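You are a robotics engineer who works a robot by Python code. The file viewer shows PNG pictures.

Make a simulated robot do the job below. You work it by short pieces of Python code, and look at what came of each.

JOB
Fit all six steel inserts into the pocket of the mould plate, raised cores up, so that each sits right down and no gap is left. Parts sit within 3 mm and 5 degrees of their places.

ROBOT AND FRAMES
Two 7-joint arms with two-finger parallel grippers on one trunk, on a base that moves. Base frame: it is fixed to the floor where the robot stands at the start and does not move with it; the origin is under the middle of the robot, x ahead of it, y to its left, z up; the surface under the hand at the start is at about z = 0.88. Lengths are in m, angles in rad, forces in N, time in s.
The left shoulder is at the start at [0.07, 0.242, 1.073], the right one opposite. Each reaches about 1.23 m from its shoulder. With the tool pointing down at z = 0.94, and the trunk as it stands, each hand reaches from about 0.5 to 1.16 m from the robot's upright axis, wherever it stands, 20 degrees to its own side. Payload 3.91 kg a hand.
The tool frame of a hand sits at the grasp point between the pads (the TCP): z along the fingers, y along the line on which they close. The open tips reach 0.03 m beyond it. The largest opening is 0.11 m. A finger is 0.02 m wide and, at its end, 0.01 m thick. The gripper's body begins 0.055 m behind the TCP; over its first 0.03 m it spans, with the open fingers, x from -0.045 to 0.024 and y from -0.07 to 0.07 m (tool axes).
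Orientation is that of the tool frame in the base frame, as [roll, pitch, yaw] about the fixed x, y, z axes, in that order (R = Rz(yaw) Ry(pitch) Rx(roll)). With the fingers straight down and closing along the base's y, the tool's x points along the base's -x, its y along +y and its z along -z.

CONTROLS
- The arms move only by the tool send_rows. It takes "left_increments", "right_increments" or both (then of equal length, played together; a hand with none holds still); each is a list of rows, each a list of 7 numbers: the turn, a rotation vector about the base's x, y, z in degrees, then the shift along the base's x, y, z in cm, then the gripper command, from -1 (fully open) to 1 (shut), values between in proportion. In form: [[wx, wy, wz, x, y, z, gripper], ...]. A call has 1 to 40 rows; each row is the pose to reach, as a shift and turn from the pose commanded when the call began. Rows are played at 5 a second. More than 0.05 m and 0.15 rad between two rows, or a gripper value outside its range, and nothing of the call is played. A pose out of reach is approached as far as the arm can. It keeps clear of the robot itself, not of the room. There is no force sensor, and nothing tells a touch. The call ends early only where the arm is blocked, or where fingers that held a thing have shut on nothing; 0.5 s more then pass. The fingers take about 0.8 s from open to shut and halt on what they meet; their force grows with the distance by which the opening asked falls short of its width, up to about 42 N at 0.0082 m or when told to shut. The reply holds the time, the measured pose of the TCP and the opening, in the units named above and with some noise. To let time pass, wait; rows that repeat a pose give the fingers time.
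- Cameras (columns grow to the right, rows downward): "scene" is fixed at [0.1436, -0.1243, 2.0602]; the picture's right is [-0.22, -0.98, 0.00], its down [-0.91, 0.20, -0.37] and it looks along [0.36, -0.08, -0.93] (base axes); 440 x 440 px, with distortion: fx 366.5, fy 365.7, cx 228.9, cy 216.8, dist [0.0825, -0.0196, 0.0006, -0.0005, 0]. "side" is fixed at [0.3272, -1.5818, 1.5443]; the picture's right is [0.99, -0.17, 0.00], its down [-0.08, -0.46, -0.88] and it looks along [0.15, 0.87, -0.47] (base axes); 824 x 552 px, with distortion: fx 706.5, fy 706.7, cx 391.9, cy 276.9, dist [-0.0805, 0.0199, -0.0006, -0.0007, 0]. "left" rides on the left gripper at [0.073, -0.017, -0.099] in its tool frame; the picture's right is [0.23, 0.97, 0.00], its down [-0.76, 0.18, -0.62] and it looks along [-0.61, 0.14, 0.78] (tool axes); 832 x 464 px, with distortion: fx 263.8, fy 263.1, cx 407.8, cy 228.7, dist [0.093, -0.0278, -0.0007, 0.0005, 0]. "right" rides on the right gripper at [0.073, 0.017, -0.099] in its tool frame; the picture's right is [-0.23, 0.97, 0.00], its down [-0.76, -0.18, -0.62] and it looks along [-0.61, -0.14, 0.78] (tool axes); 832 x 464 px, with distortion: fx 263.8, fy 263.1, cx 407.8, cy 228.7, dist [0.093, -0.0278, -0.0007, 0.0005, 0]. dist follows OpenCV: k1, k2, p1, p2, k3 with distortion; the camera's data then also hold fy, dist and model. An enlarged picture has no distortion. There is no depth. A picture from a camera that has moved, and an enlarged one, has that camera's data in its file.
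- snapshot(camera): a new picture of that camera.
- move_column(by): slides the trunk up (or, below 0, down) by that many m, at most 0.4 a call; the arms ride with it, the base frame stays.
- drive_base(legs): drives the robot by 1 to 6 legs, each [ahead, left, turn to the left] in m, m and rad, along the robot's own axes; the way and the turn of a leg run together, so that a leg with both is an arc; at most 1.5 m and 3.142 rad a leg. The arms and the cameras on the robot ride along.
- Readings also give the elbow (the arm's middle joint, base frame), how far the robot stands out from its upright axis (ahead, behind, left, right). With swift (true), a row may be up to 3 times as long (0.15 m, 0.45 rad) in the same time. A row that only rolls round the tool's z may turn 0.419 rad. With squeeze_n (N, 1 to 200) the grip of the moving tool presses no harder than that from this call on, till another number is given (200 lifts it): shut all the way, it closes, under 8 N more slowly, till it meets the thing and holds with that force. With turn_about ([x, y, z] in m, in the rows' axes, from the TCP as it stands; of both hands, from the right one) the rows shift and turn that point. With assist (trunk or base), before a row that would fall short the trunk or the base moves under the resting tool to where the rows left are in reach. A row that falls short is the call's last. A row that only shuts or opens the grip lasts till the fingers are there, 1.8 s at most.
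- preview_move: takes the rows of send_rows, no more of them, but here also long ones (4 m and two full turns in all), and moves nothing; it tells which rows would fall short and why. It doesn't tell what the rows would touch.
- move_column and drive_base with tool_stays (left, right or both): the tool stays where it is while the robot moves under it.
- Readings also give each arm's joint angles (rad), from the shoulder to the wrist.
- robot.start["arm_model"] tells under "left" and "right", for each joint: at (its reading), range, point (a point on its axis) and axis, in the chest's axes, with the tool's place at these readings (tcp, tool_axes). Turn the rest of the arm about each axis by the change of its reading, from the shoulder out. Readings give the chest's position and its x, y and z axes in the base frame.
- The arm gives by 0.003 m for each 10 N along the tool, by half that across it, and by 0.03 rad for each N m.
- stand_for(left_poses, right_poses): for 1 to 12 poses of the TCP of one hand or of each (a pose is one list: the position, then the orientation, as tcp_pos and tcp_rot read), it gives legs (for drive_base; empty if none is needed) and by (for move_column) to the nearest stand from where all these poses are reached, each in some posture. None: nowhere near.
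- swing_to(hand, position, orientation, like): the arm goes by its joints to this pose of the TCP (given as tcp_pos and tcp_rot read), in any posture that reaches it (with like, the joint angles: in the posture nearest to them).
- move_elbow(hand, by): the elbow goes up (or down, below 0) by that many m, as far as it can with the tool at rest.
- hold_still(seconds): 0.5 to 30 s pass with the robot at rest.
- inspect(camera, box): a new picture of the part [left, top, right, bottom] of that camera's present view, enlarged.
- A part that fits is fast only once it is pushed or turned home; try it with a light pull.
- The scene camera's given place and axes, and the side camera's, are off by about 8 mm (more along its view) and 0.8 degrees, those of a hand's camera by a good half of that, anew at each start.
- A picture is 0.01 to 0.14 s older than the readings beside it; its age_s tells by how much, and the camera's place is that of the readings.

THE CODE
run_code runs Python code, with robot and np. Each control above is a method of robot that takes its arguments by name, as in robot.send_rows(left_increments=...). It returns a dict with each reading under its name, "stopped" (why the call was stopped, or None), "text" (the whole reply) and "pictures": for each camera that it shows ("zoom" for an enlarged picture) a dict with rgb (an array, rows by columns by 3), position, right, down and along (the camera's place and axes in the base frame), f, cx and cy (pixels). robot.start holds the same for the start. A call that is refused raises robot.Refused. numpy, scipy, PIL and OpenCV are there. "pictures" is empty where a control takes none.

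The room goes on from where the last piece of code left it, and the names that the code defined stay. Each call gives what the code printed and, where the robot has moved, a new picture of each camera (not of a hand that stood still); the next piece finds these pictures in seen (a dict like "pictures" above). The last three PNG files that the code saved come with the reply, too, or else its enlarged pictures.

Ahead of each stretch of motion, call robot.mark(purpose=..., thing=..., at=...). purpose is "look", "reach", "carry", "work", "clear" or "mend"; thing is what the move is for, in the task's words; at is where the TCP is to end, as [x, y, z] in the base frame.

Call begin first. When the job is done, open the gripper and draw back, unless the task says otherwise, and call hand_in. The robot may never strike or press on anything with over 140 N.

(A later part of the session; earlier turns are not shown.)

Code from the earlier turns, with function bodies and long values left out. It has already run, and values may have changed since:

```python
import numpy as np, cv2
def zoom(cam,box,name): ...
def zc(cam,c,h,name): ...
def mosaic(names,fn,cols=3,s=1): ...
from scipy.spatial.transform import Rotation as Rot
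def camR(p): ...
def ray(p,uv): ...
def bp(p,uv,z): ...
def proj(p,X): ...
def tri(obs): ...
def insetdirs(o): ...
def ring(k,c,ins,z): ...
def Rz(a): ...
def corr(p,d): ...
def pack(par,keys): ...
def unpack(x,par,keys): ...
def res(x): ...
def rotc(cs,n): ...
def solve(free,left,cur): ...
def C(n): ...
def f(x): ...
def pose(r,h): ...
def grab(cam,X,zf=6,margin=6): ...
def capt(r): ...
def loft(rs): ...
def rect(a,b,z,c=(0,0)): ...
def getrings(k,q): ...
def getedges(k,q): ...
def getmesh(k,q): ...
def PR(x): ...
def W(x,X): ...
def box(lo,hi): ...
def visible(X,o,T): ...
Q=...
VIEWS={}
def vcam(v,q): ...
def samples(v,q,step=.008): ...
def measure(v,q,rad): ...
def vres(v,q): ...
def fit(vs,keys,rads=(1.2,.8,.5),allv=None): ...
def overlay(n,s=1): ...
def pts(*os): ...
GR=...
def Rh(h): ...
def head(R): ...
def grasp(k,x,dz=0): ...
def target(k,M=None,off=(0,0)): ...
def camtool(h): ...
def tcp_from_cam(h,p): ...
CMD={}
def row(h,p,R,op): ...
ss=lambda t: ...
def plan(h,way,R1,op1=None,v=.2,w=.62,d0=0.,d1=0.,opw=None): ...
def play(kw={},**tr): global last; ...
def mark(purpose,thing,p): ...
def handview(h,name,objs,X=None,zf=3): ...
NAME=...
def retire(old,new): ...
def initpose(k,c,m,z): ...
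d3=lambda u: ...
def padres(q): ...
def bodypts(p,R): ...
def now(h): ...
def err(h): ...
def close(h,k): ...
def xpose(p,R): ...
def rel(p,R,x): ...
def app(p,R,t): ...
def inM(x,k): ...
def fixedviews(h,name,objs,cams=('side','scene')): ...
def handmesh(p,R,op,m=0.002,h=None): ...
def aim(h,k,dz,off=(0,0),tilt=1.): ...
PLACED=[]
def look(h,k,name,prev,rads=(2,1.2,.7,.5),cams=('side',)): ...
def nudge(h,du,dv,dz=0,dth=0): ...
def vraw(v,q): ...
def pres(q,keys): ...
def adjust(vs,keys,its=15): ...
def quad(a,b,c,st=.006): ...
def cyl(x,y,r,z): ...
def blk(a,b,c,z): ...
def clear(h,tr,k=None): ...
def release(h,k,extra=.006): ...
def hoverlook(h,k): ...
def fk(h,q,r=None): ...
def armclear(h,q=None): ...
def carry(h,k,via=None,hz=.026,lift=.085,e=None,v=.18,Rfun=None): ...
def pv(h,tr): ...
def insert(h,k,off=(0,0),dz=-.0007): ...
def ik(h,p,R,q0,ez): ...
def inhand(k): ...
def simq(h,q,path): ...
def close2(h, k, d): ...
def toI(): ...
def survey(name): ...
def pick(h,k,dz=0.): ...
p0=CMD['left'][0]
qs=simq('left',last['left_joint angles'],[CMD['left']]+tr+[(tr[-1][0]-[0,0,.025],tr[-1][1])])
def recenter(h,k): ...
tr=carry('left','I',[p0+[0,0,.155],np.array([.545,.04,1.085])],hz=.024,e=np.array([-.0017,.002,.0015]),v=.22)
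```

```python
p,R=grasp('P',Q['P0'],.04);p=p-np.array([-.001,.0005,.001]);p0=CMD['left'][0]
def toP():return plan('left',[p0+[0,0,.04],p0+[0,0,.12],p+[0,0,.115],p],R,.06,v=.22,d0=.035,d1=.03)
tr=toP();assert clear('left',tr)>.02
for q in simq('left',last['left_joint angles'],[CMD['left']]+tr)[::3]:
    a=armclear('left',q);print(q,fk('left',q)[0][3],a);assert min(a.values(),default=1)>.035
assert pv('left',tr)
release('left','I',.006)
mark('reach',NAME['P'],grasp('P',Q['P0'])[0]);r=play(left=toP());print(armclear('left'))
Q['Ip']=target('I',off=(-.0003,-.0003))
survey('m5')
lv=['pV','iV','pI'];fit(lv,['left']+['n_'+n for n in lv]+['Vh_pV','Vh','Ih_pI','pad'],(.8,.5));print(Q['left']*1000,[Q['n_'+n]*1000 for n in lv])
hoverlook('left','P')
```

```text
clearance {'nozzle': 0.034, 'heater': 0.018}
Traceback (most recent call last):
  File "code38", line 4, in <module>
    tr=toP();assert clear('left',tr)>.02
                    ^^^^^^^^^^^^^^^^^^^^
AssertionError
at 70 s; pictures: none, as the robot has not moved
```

```python
tr=toP();assert clear('left',tr)>.015
for q in simq('left',last['left_joint angles'],[CMD['left']]+tr)[::3]:
    a=armclear('left',q);print(q,fk('left',q)[0][3],a);assert min(a.values(),default=1)>.035
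assert pv('left',tr)
release('left','I',.006)
mark('reach',NAME['P'],grasp('P',Q['P0'])[0]);r=play(left=toP());print(armclear('left'))
Q['Ip']=target('I',off=(-.0003,-.0003))
survey('m5')
lv=['pV','iV','pI'];fit(lv,['left']+['n_'+n for n in lv]+['Vh_pV','Vh','Ih_pI','pad'],(.8,.5));print(Q['left']*1000,[Q['n_'+n]*1000 for n in lv])
hoverlook('left','P')
```

```text
clearance {'nozzle': 0.034, 'heater': 0.018}
[ 1.8256 -0.2062 -1.6097  1.6118  1.8072 -1.4694  1.6423] [0.5756 0.0909 1.2036] {'nozzle': 0.138}
[ 1.9045 -0.1288 -1.522   1.6385  1.8911 -1.5505  1.6634] [0.5719 0.1316 1.2494] {}
[ 1.9214  0.0976 -1.5276  1.8184  1.9181 -1.5558  1.8083] [0.5786 0.2536 1.2616] {}
[ 1.9391  0.315  -1.5542  1.9467  1.935  -1.5593  1.9708] [0.5605 0.3701 1.2642] {}
[ 1.9559  0.5282 -1.5922  2.0279  1.9367 -1.5742  2.0988] [0.5208 0.4783 1.2564] {}
[ 1.957   0.7406 -1.6402  2.0672  1.9046 -1.5978  2.1474] [0.4642 0.5754 1.2324] {}
[ 1.9043  0.924  -1.7045  2.0792  1.804  -1.5825  2.0771] [0.4077 0.6475 1.1868] {}
every row is in reach
left 1 rows t 70.8 cmd [ 0.5078 -0.4063  0.9497] err mm [-2.6907  1.7613  1.2518] mrad [ 2.3 -3.2  2.8] open 0.0194 elbow [0.5785, 0.0936, 1.1968] q [1.813, -0.209, -1.625, 1.614, 1.794, -1.456, 1.646] chest [0.0093, -0.008, 1.0719]
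left 21 rows t 76.1 cmd [0.6604 0.2149 0.9669] err mm [ 0.3339  1.061  -0.4209] mrad [-2.1  2.3 -2.5] open 0.0591 elbow [0.4094, 0.6541, 1.1665] q [1.866, 0.932, -1.744, 2.086, 1.751, -1.538, 2.065] chest [0.007, -0.0018, 1.072]
{'nozzle': 0.15}
   L (array([-0.02, -0.27,  0.07]), array([-0.  , -0.  , -0.35]))
   S (array([ 0.58,  0.42, -0.02]), array([-0.  ,  0.  , -0.07]))
   O (array([-0.17, -0.38,  0.08]), array([-0.  , -0.  ,  0.23]))
   V (array([ 0.14, -0.41,  0.06]), array([-0.  , -0.  ,  0.01]))
   I (array([ 0.17, -0.68,  0.04]), array([-0.  , -0.  , -0.13]))
[ 2.8393 -1.7566 -5.1926  7.0973  3.4221  7.6168] [array([ 0.3026, -0.1234,  0.3933,  0.3132,  0.3138,  0.2076]), array([ 0.0846, -0.2311, -0.7254,  0.0392,  1.4511,  1.5003]), array([ 0.4304,  0.2637,  0.3425, -0.0576, -1.0118,  0.243 ])]
hP cam-tcp minus cmd mm [-0.6146  0.5516 -0.3336] mrad [ 0.0295  0.4921 -0.8871]
moved by [-0.4597 -0.7832 -0.045   0.0193 -0.004   2.8378] n obs 158
at 76 s; pictures: scene, left, side, b.png, a.png
```

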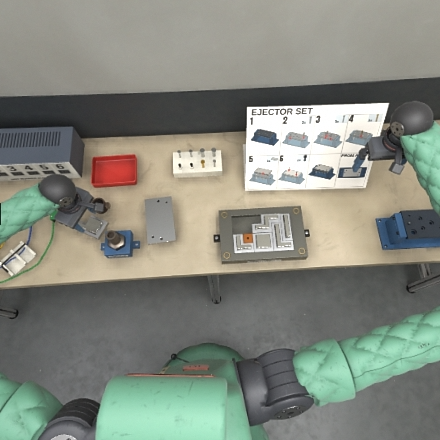

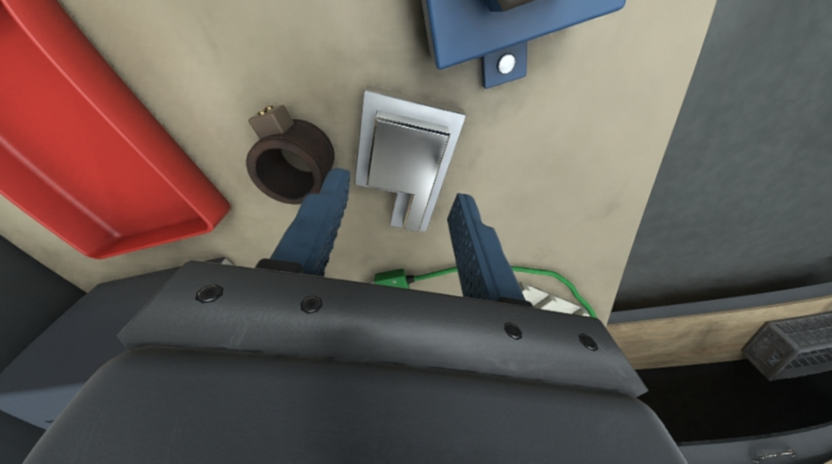

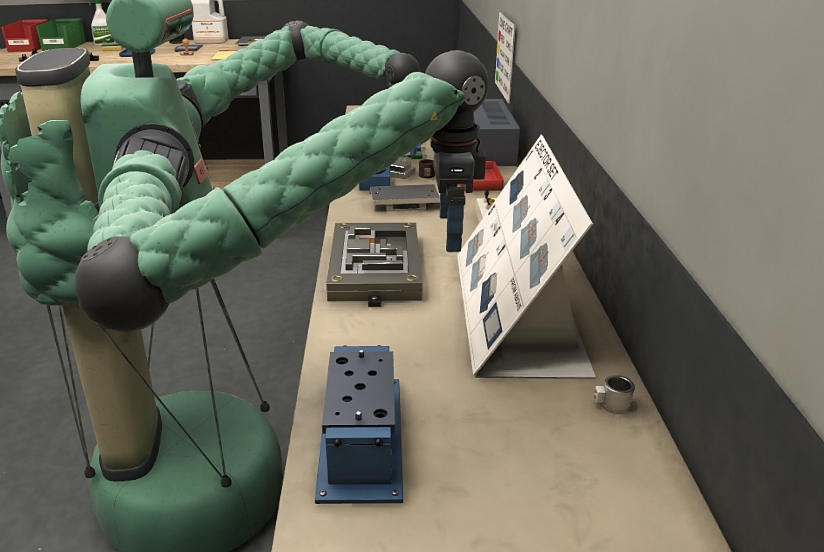

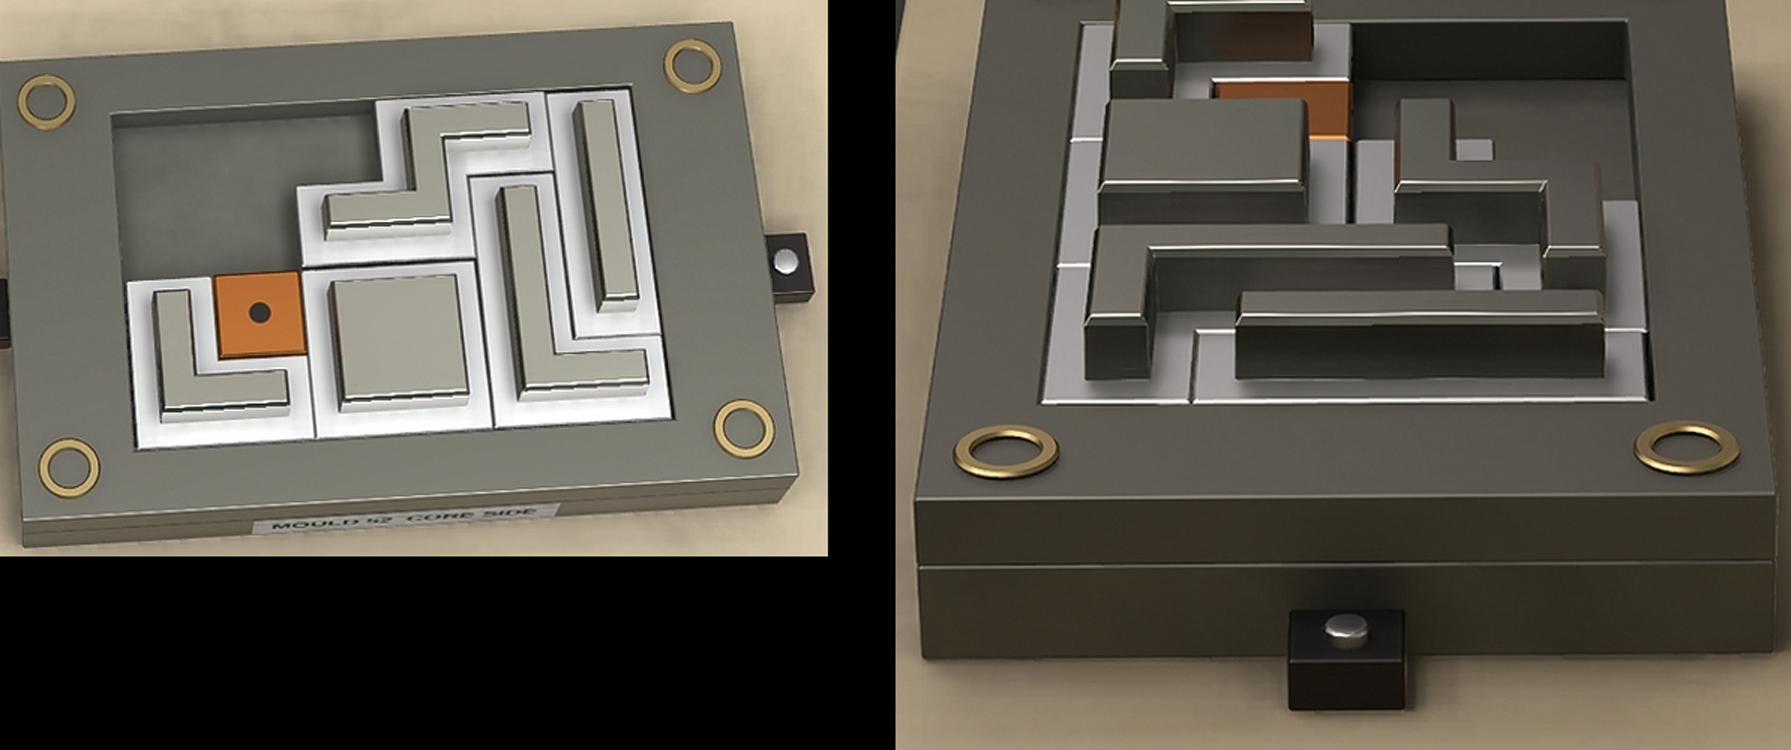

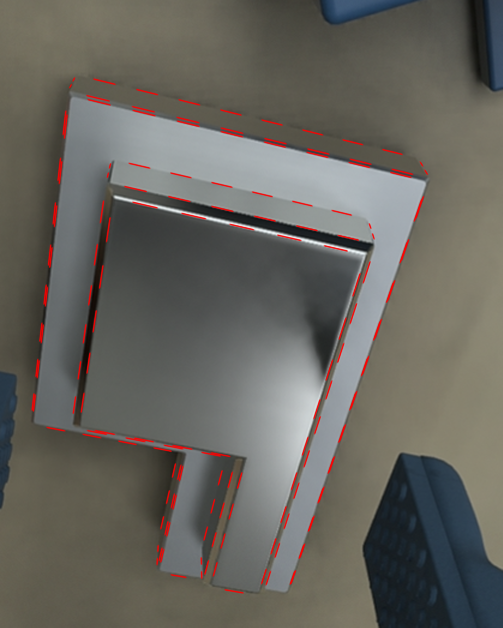

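```python
pn,Rn=VIEWS['hP']['tcp'];hx=(bp(corr(seen['left'],Q['left']),[(320,168),(247,165),(284,136),(290,204)],.92)-pn)@Rn*1000;print(hx)
assert hx[0,1]<-47
def pick(h,k,dz=0.,ex=.016):
    pn,Rn=VIEWS['h'+k]['tcp'];p,R=grasp(k,Q[k+'0x'],dz);pc=CMD[h][0]+p-pn
    zt=(pn[2]+last[h+'_tcp_pos'][2])/2;pc[2]=CMD[h][0][2]+p[2]-zt
    rv=Rot.from_matrix(R@Rn.T).as_rotvec();rv[:2]*=.5;Rc=Rot.from_rotvec(rv).as_matrix()@CMD[h][1]
    tr=plan(h,[pc+[0,0,.022],pc],Rc,GR[k][2]+ex,v=.06,d1=.012);assert clear(h,tr)>.006
    r=play(**{h:tr});assert not r['stopped'];print('arm',armclear(h))
    Q[k+'0y']=Q[k+'0x'].copy();handview(h,'g'+k,[k+'0y']);fit(['g'+k],[k+'0y'],(3,2,1,.6))
    d=inhand(k);n=len(VIEWS['g'+k]['obs'][k+'h'][0]);mosaic([overlay('g'+k,1.2)],'a.png',1)
    assert (np.abs(d[:2])<[4,2.5]).all() and -1.9<d[2]<4 and n>40
    close2(h,k,d)
pick('left','P',-.0015,.0144)
recenter('left','P')
p0=CMD['left'][0]
tr=carry('left','P',[p0+[0,0,.13],np.array([.655,.06,1.06])],hz=.024,e=np.array([-.0012,.0018,.001]),v=.2);clear('left',tr,'P');pv('left',tr);print(len(tr))
qs=simq('left',last['left_joint angles'],[CMD['left']]+tr+[(tr[-1][0]-[0,0,.025],tr[-1][1])])
for q in qs[::-4][::-1]:print(q,fk('left',q)[0][3],armclear('left',q))
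print([(np.round((a[0]-tr[-1][0])*1000).tolist(),round(head(a[1]))) for a in tr[-8:]])
```

```text
[[ -1.5571 -49.7249  46.5664]
 [ -9.4797 -90.2366  46.5475]
 [ 13.0611 -68.7654  46.5625]
 [-31.8697 -67.9605  46.5507]]
clearance {'nozzle': 0.02, 'heater': 0.008}
left 6 rows t 77.9 cmd [0.6595 0.2141 0.9268] err mm [-1.0293  0.0908  1.0467] mrad [1.8 0.9 3.8] open 0.0591 elbow [0.4143, 0.6565, 1.1537] q [1.824, 0.932, -1.775, 2.098, 1.696, -1.492, 2.084] chest [0.0078, -0.0028, 1.0729]
arm {'nozzle': 0.116}
gP cam-tcp minus cmd mm [-2.1626  0.2635  0.0068] mrad [1.2818 4.5889 4.1548]
grasp point in tool (free z) [-1.9671  1.1077  0.4305]
left 1 rows t 79.0 cmd [0.6595 0.2141 0.9268] err mm [-1.5293  0.5908  0.7467] mrad [1.9 4.5 0.8] open 0.0456 elbow [0.4109, 0.6555, 1.1552] q [1.824, 0.932, -1.775, 2.1, 1.698, -1.494, 2.082] chest [0.0079, -0.0027, 1.0729]
gP cam-tcp minus cmd mm [-2.6172  0.7311 -0.262 ] mrad [2.3191 5.9718 2.9613]
held [-1.7186  0.1501 -0.0911]
clearance {'nozzle': 0.025, 'heater': 0.015, 'plate': 0.072}
every row is in reach
28
[ 1.8383  0.9317 -1.7656  2.0971  1.716  -1.5083  2.0796] [0.41   0.6564 1.1591] {'nozzle': 0.126}
[ 1.9409  0.8608 -1.6668  2.0414  1.8663 -1.6258  1.8485] [0.4248 0.6302 1.2074] {}
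[ 1.9097  0.7056 -1.6145  2.0143  1.8764 -1.6181  1.5112] [0.4802 0.5666 1.2166] {}
[ 1.8712  0.5794 -1.5694  1.9982  1.8655 -1.6157  1.1477] [0.5203 0.5092 1.2134] {}
[ 1.8333  0.454  -1.5299  1.9743  1.8463 -1.6194  0.7742] [0.5534 0.448  1.2054] {}
[ 1.7976  0.3123 -1.4987  1.9325  1.8201 -1.6248  0.4003] [0.5806 0.375  1.1946] {}
[ 1.7657  0.1104 -1.4863  1.8384  1.7827 -1.6202  0.0694] [0.5994 0.2669 1.1819] {'nozzle': 0.144}
[ 1.7008  0.0351 -1.5569  1.8163  1.6982 -1.5572  0.0511] [0.6059 0.2259 1.1448] {'nozzle': 0.096}
[([47.0, 146.0, 63.0], 109), ([40.0, 124.0, 60.0], 103), ([32.0, 100.0, 57.0], 96), ([23.0, 72.0, 53.0], 90), ([13.0, 40.0, 47.0], 84), ([1.0, 4.0, 37.0], 81), ([0.0, 0.0, 13.0], 81), ([0.0, 0.0, 0.0], 81)]
at 79 s; pictures: scene, left, side, a.png
```

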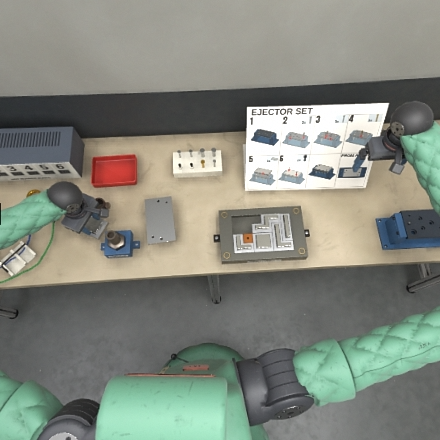

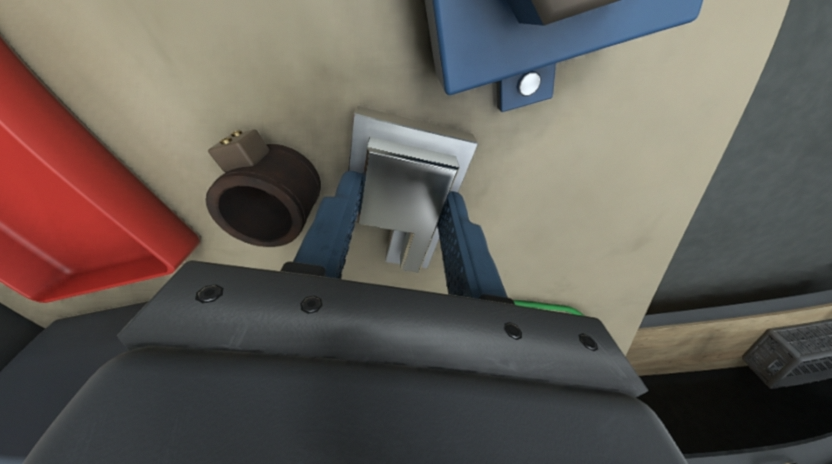

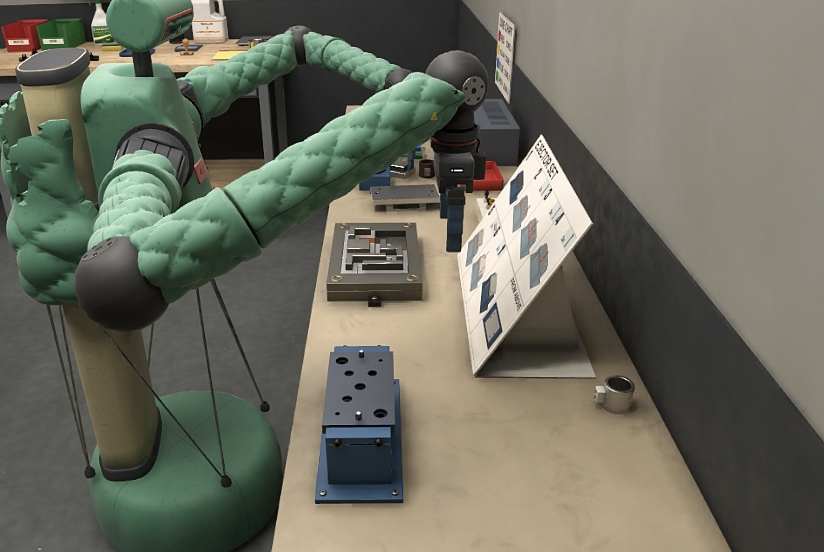

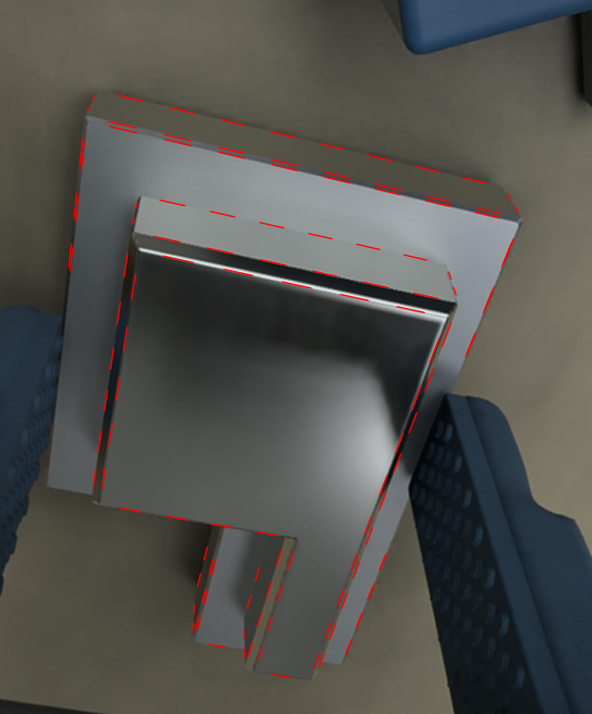

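```python
r=play(left=tr);print(armclear('left'))
look('left','P','pP','gP',(3,2,1.2,.7,.5))
```

```text
left 28 rows t 85.6 cmd [ 0.5479 -0.273   0.973 ] err mm [-1.7616  0.8311 -0.8071] mrad [ 1.6  3.4 -2.3] open 0.0456 elbow [0.603, 0.2313, 1.1616] q [1.731, 0.049, -1.529, 1.824, 1.73, -1.576, 0.049] chest [0.0099, -0.0072, 1.0727]
{'nozzle': 0.115}
pP cam-tcp minus cmd mm [-0.9851  3.6333  0.6744] mrad [ 2.8752  0.7673 -2.8146]
pP hand only (array([-0.67,  0.14, 24.07]), array([-0.11,  0.07, -0.29])) [ 0.0694  0.9314  0.6001 -1.9693 -0.6834 -1.2542]
pP all (array([-0.62,  0.03, 24.17]), array([-0.18,  0.09, -0.32]))
   L (array([-0.13, -0.32,  0.01]), array([-0.  , -0.  , -0.55]))
   S (array([ 0.69,  0.34, -0.01]), array([-0.  ,  0.  , -0.02]))
   O (array([-0.15, -0.48, -0.  ]), array([-0.  , -0.  ,  0.15]))
   V (array([ 0.36, -0.5 , -0.01]), array([ 0.  , -0.  ,  0.08]))
   I (array([ 0.13, -0.64,  0.01]), array([ 0.  , -0.  , -0.35]))
grasp point in tool [-2.9806  0.1952 -0.5893]
at 86 s; pictures: scene, left, side, a.png
```

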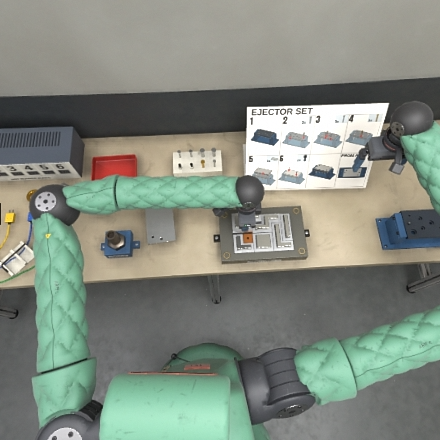

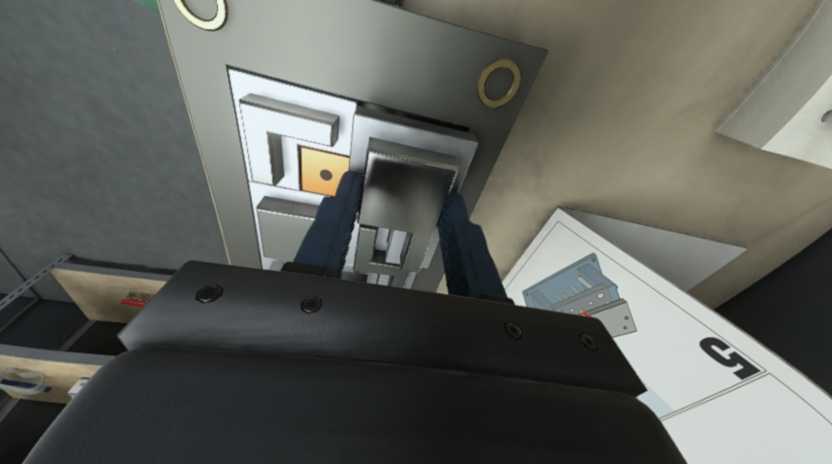

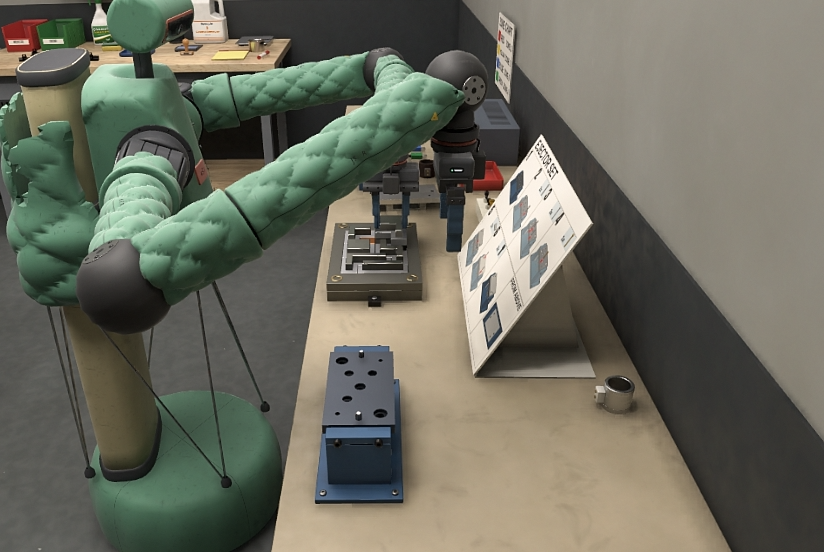

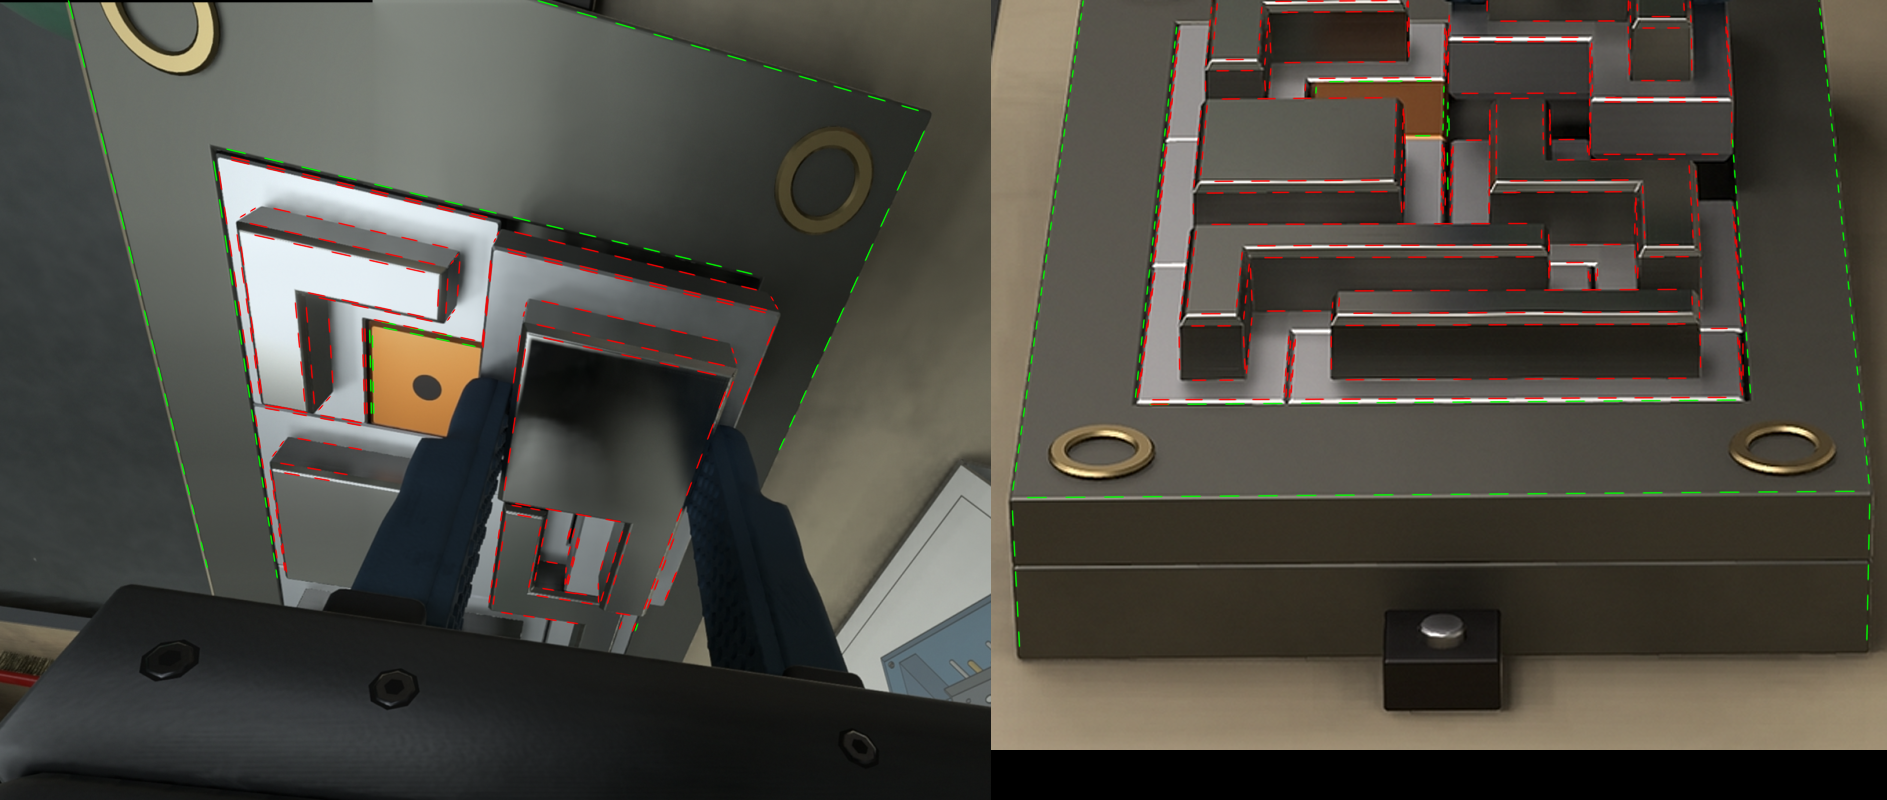

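```python
r=insert('left','P',(0,.0004),-.002)
look('left','P','iP','pP')
```

```text
left 8 rows t 87.4 cmd [ 0.5481 -0.2737  0.9468] err mm [-2.4637  2.4676  1.7666] mrad [ 3.  -0.9  2.2] open 0.0456 elbow [0.6046, 0.2306, 1.1477] q [1.707, 0.045, -1.553, 1.831, 1.695, -1.557, 0.065] chest [0.0097, -0.0072, 1.0729]
iP cam-tcp minus cmd mm [-2.5765  2.2573  2.8825] mrad [ 1.5587 -2.8273  1.7995]
iP hand only (array([ 0.11, -0.2 ,  0.01]), array([ 0.16, -0.01,  0.21])) [ 0.7526  0.1101 -0.1861 -0.249  -0.2044 -0.1459]
iP all (array([ 0.13, -0.16,  0.03]), array([0.16, 0.01, 0.25]))
   L (array([-0.13, -0.32,  0.01]), array([-0.  , -0.  , -0.59]))
   S (array([0.78, 0.35, 0.02]), array([-0.  , -0.  ,  0.16]))
   O (array([-0.03, -0.46,  0.03]), array([-0.  , -0.  ,  0.07]))
   V (array([ 0.4 , -0.46,  0.  ]), array([-0.  , -0.  ,  0.02]))
   I (array([ 0.12, -0.64,  0.01]), array([ 0.  , -0.  , -0.34]))
grasp point in tool [-1.5193  0.8417 -0.3884]
at 87 s; pictures: scene, left, side, a.png
```

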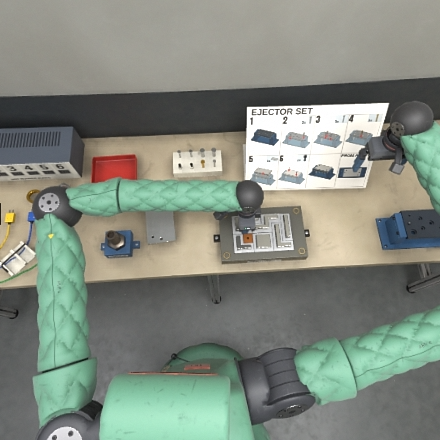

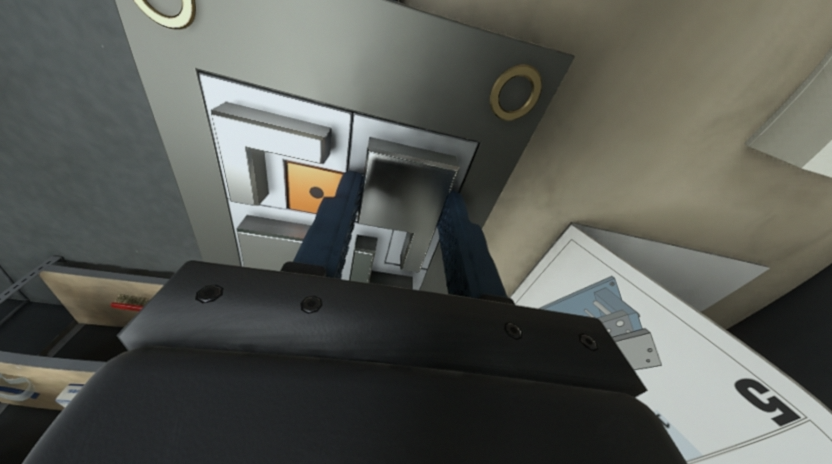

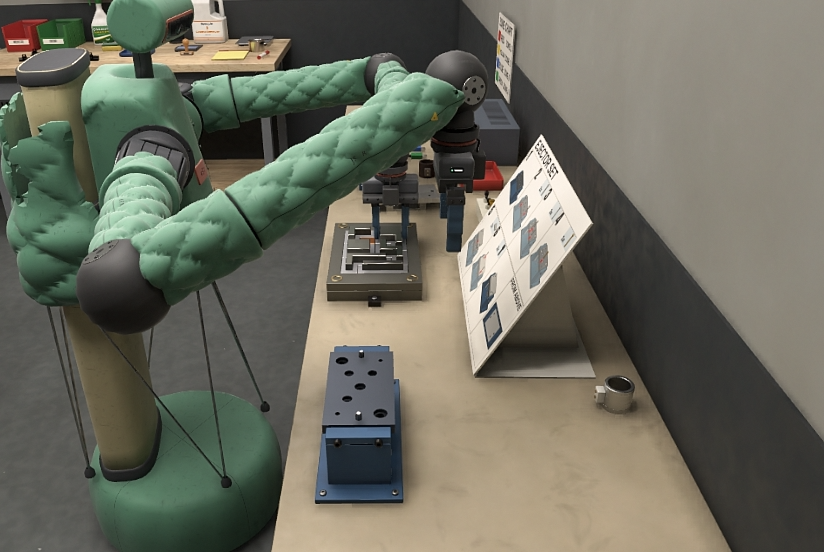

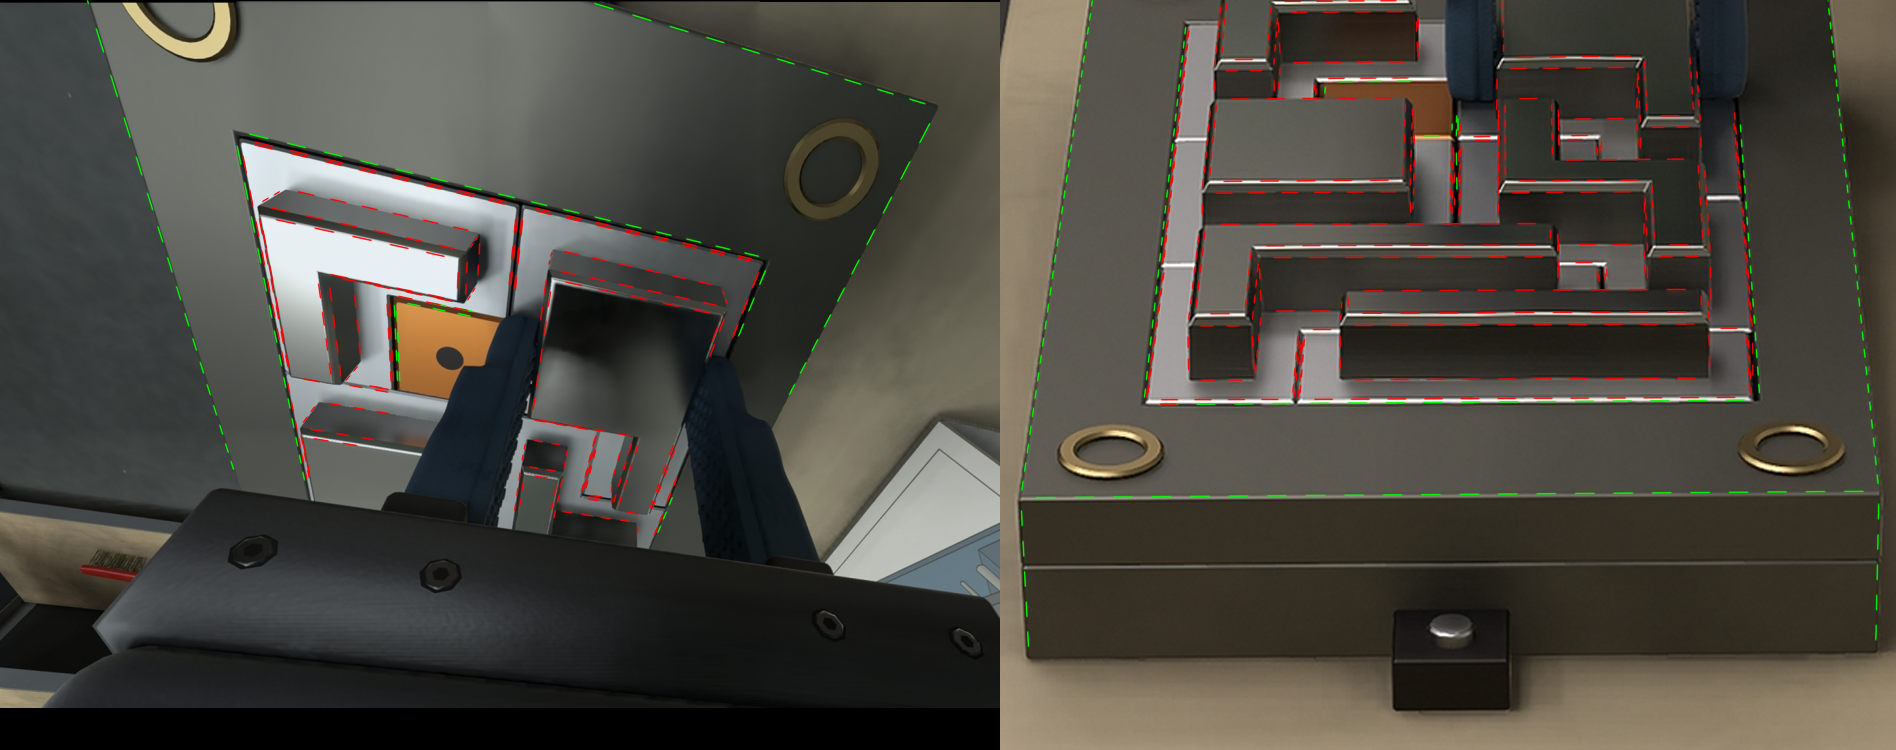

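```python
release('left','P',.006)
p0=CMD['left'][0];end=np.array([.58,-.07,1.12])
tr=plan('left',[p0+[0,0,.04],p0+[0,0,.11],end],CMD['left'][1],.11,v=.18,d0=.05,opw=(.05,.04))
assert clear('left',tr)>.03
mark('clear','mould plate',end);r=play(left=tr);print(armclear('left'))
vs=survey('fin')
ks=[]
for a in PLACED:Q[a+'f']=Q[a+'p'].copy();ks.append(a+'f')
for n in vs:VIEWS[n]['objs']=['M0']+ks
fit(vs,ks,(2,1.2,.8,.6))
for a in PLACED:print('free fit',a,inM(Q[a+'f'],a))
d=[np.clip(np.abs(cv2.GaussianBlur(robot.snapshot(camera=c)['pictures'][c]['rgb'],(3,3),0).astype(int)-cv2.GaussianBlur(robot.start['pictures'][c]['rgb'],(3,3),0))*3,0,255).astype(np.uint8) for c in('scene','side')]
mosaic(d,'a.png',2)
```

```text
left 1 rows t 88.4 cmd [ 0.5481 -0.2737  0.9468] err mm [-0.6637  1.5676  0.9666] mrad [ 5.1 -0.2  2.2] open 0.0518 elbow [0.6034, 0.2274, 1.1441] q [1.703, 0.045, -1.553, 1.827, 1.695, -1.559, 0.061] chest [0.0082, -0.005, 1.0717]
clearance {}
left 11 rows t 91.1 cmd [ 0.58 -0.07  1.12] err mm [-0.8  1.5  0.4] mrad [ 2.7 -2.9  2.2] open 0.1077 elbow [0.5611, 0.4281, 1.2147] q [1.838, 0.414, -1.368, 1.981, 1.911, -1.747, -0.099] chest [0.009, -0.005, 1.0717]
{}
   L (array([-0.02, -0.26,  0.07]), array([-0.  , -0.  , -0.36]))
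   S (array([ 0.52,  0.33, -0.01]), array([-0.  ,  0.  ,  0.09]))
   O (array([-0.17, -0.32,  0.07]), array([-0.  , -0.  ,  0.13]))
   V (array([ 0.14, -0.37,  0.07]), array([-0.  , -0.  , -0.03]))
   I (array([ 0.17, -0.67,  0.03]), array([-0.  , -0.  , -0.13]))
   P (array([-0.09,  0.07, -0.  ]), array([-0.  ,  0.  ,  0.19]))
free fit L (array([ 0.02, -0.26,  0.08]), array([-0.14, -0.23, -0.32]))
free fit S (array([ 0.5 ,  0.33, -0.01]), array([0.11, 0.2 , 0.1 ]))
free fit O (array([-0.16, -0.29,  0.16]), array([-0.4 , -0.01,  0.2 ]))
free fit V (array([ 0.13, -0.37,  0.26]), array([-0.54,  0.27, -0.08]))
free fit I (array([ 0.21, -0.66,  0.01]), array([-0.05, -0.33, -0.12]))
free fit P (array([-0.1 ,  0.06,  0.06]), array([-0.03,  0.19,  0.2 ]))
at 91 s; pictures: scene, left, side, b.png, a.png
```

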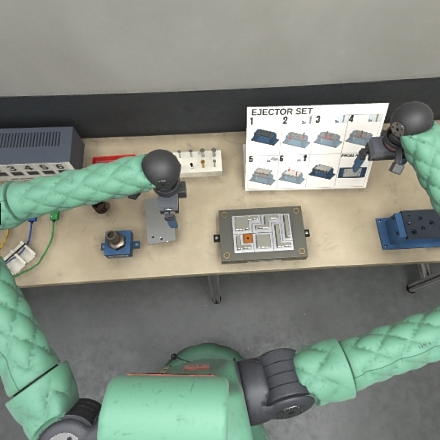

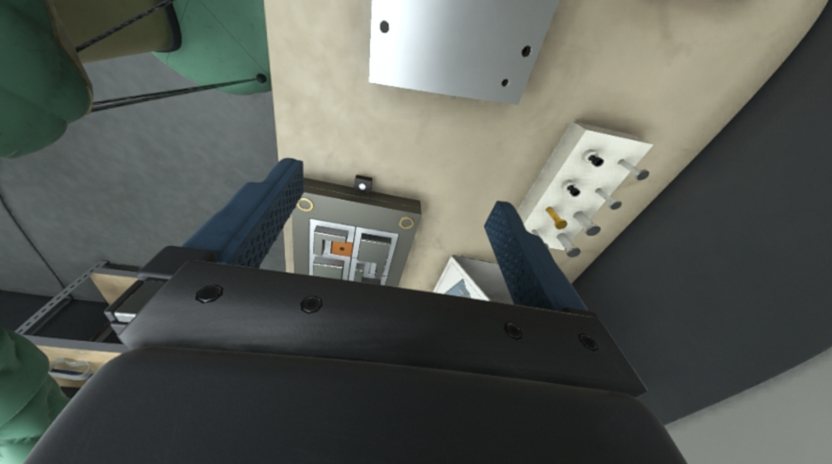

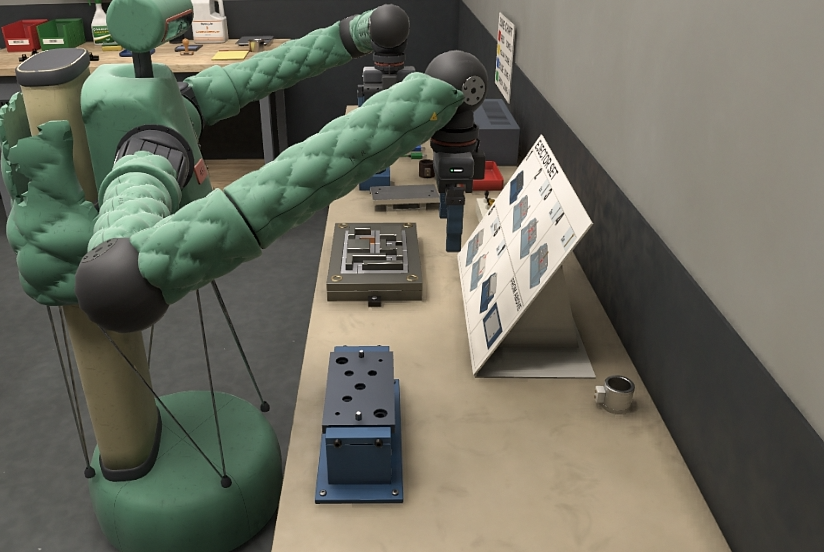

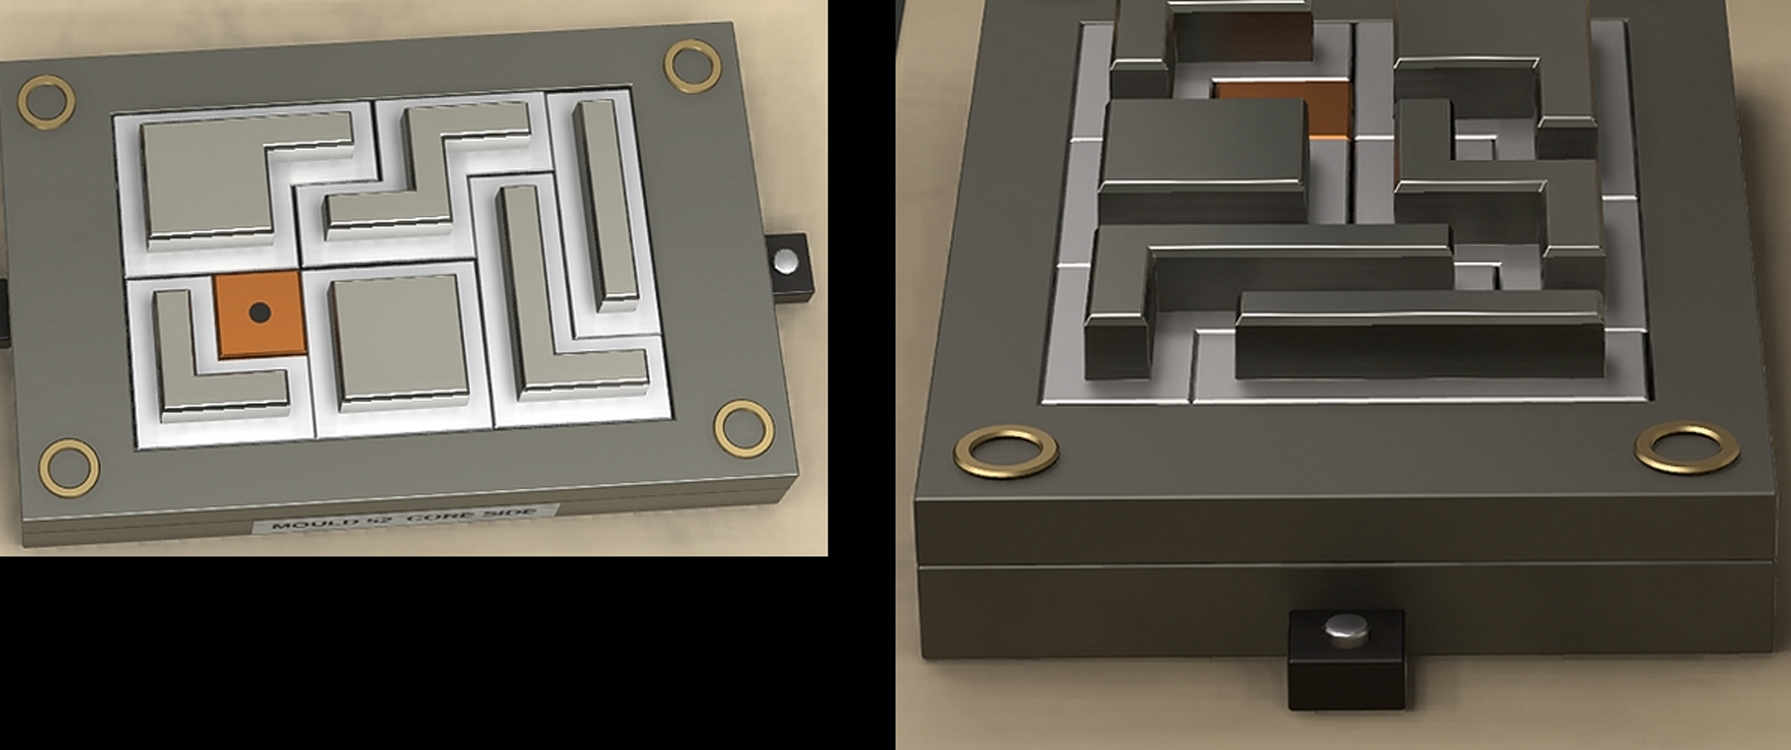

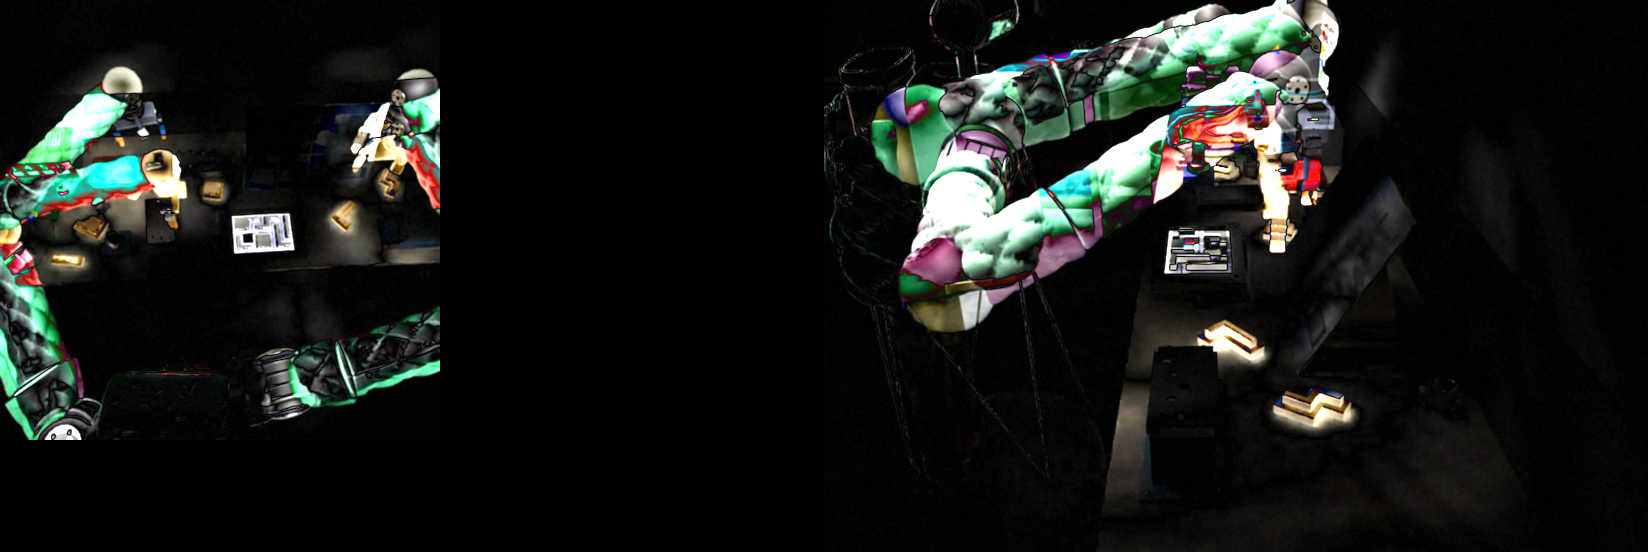

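Request:
hand_in()

```text
Handed in.
```

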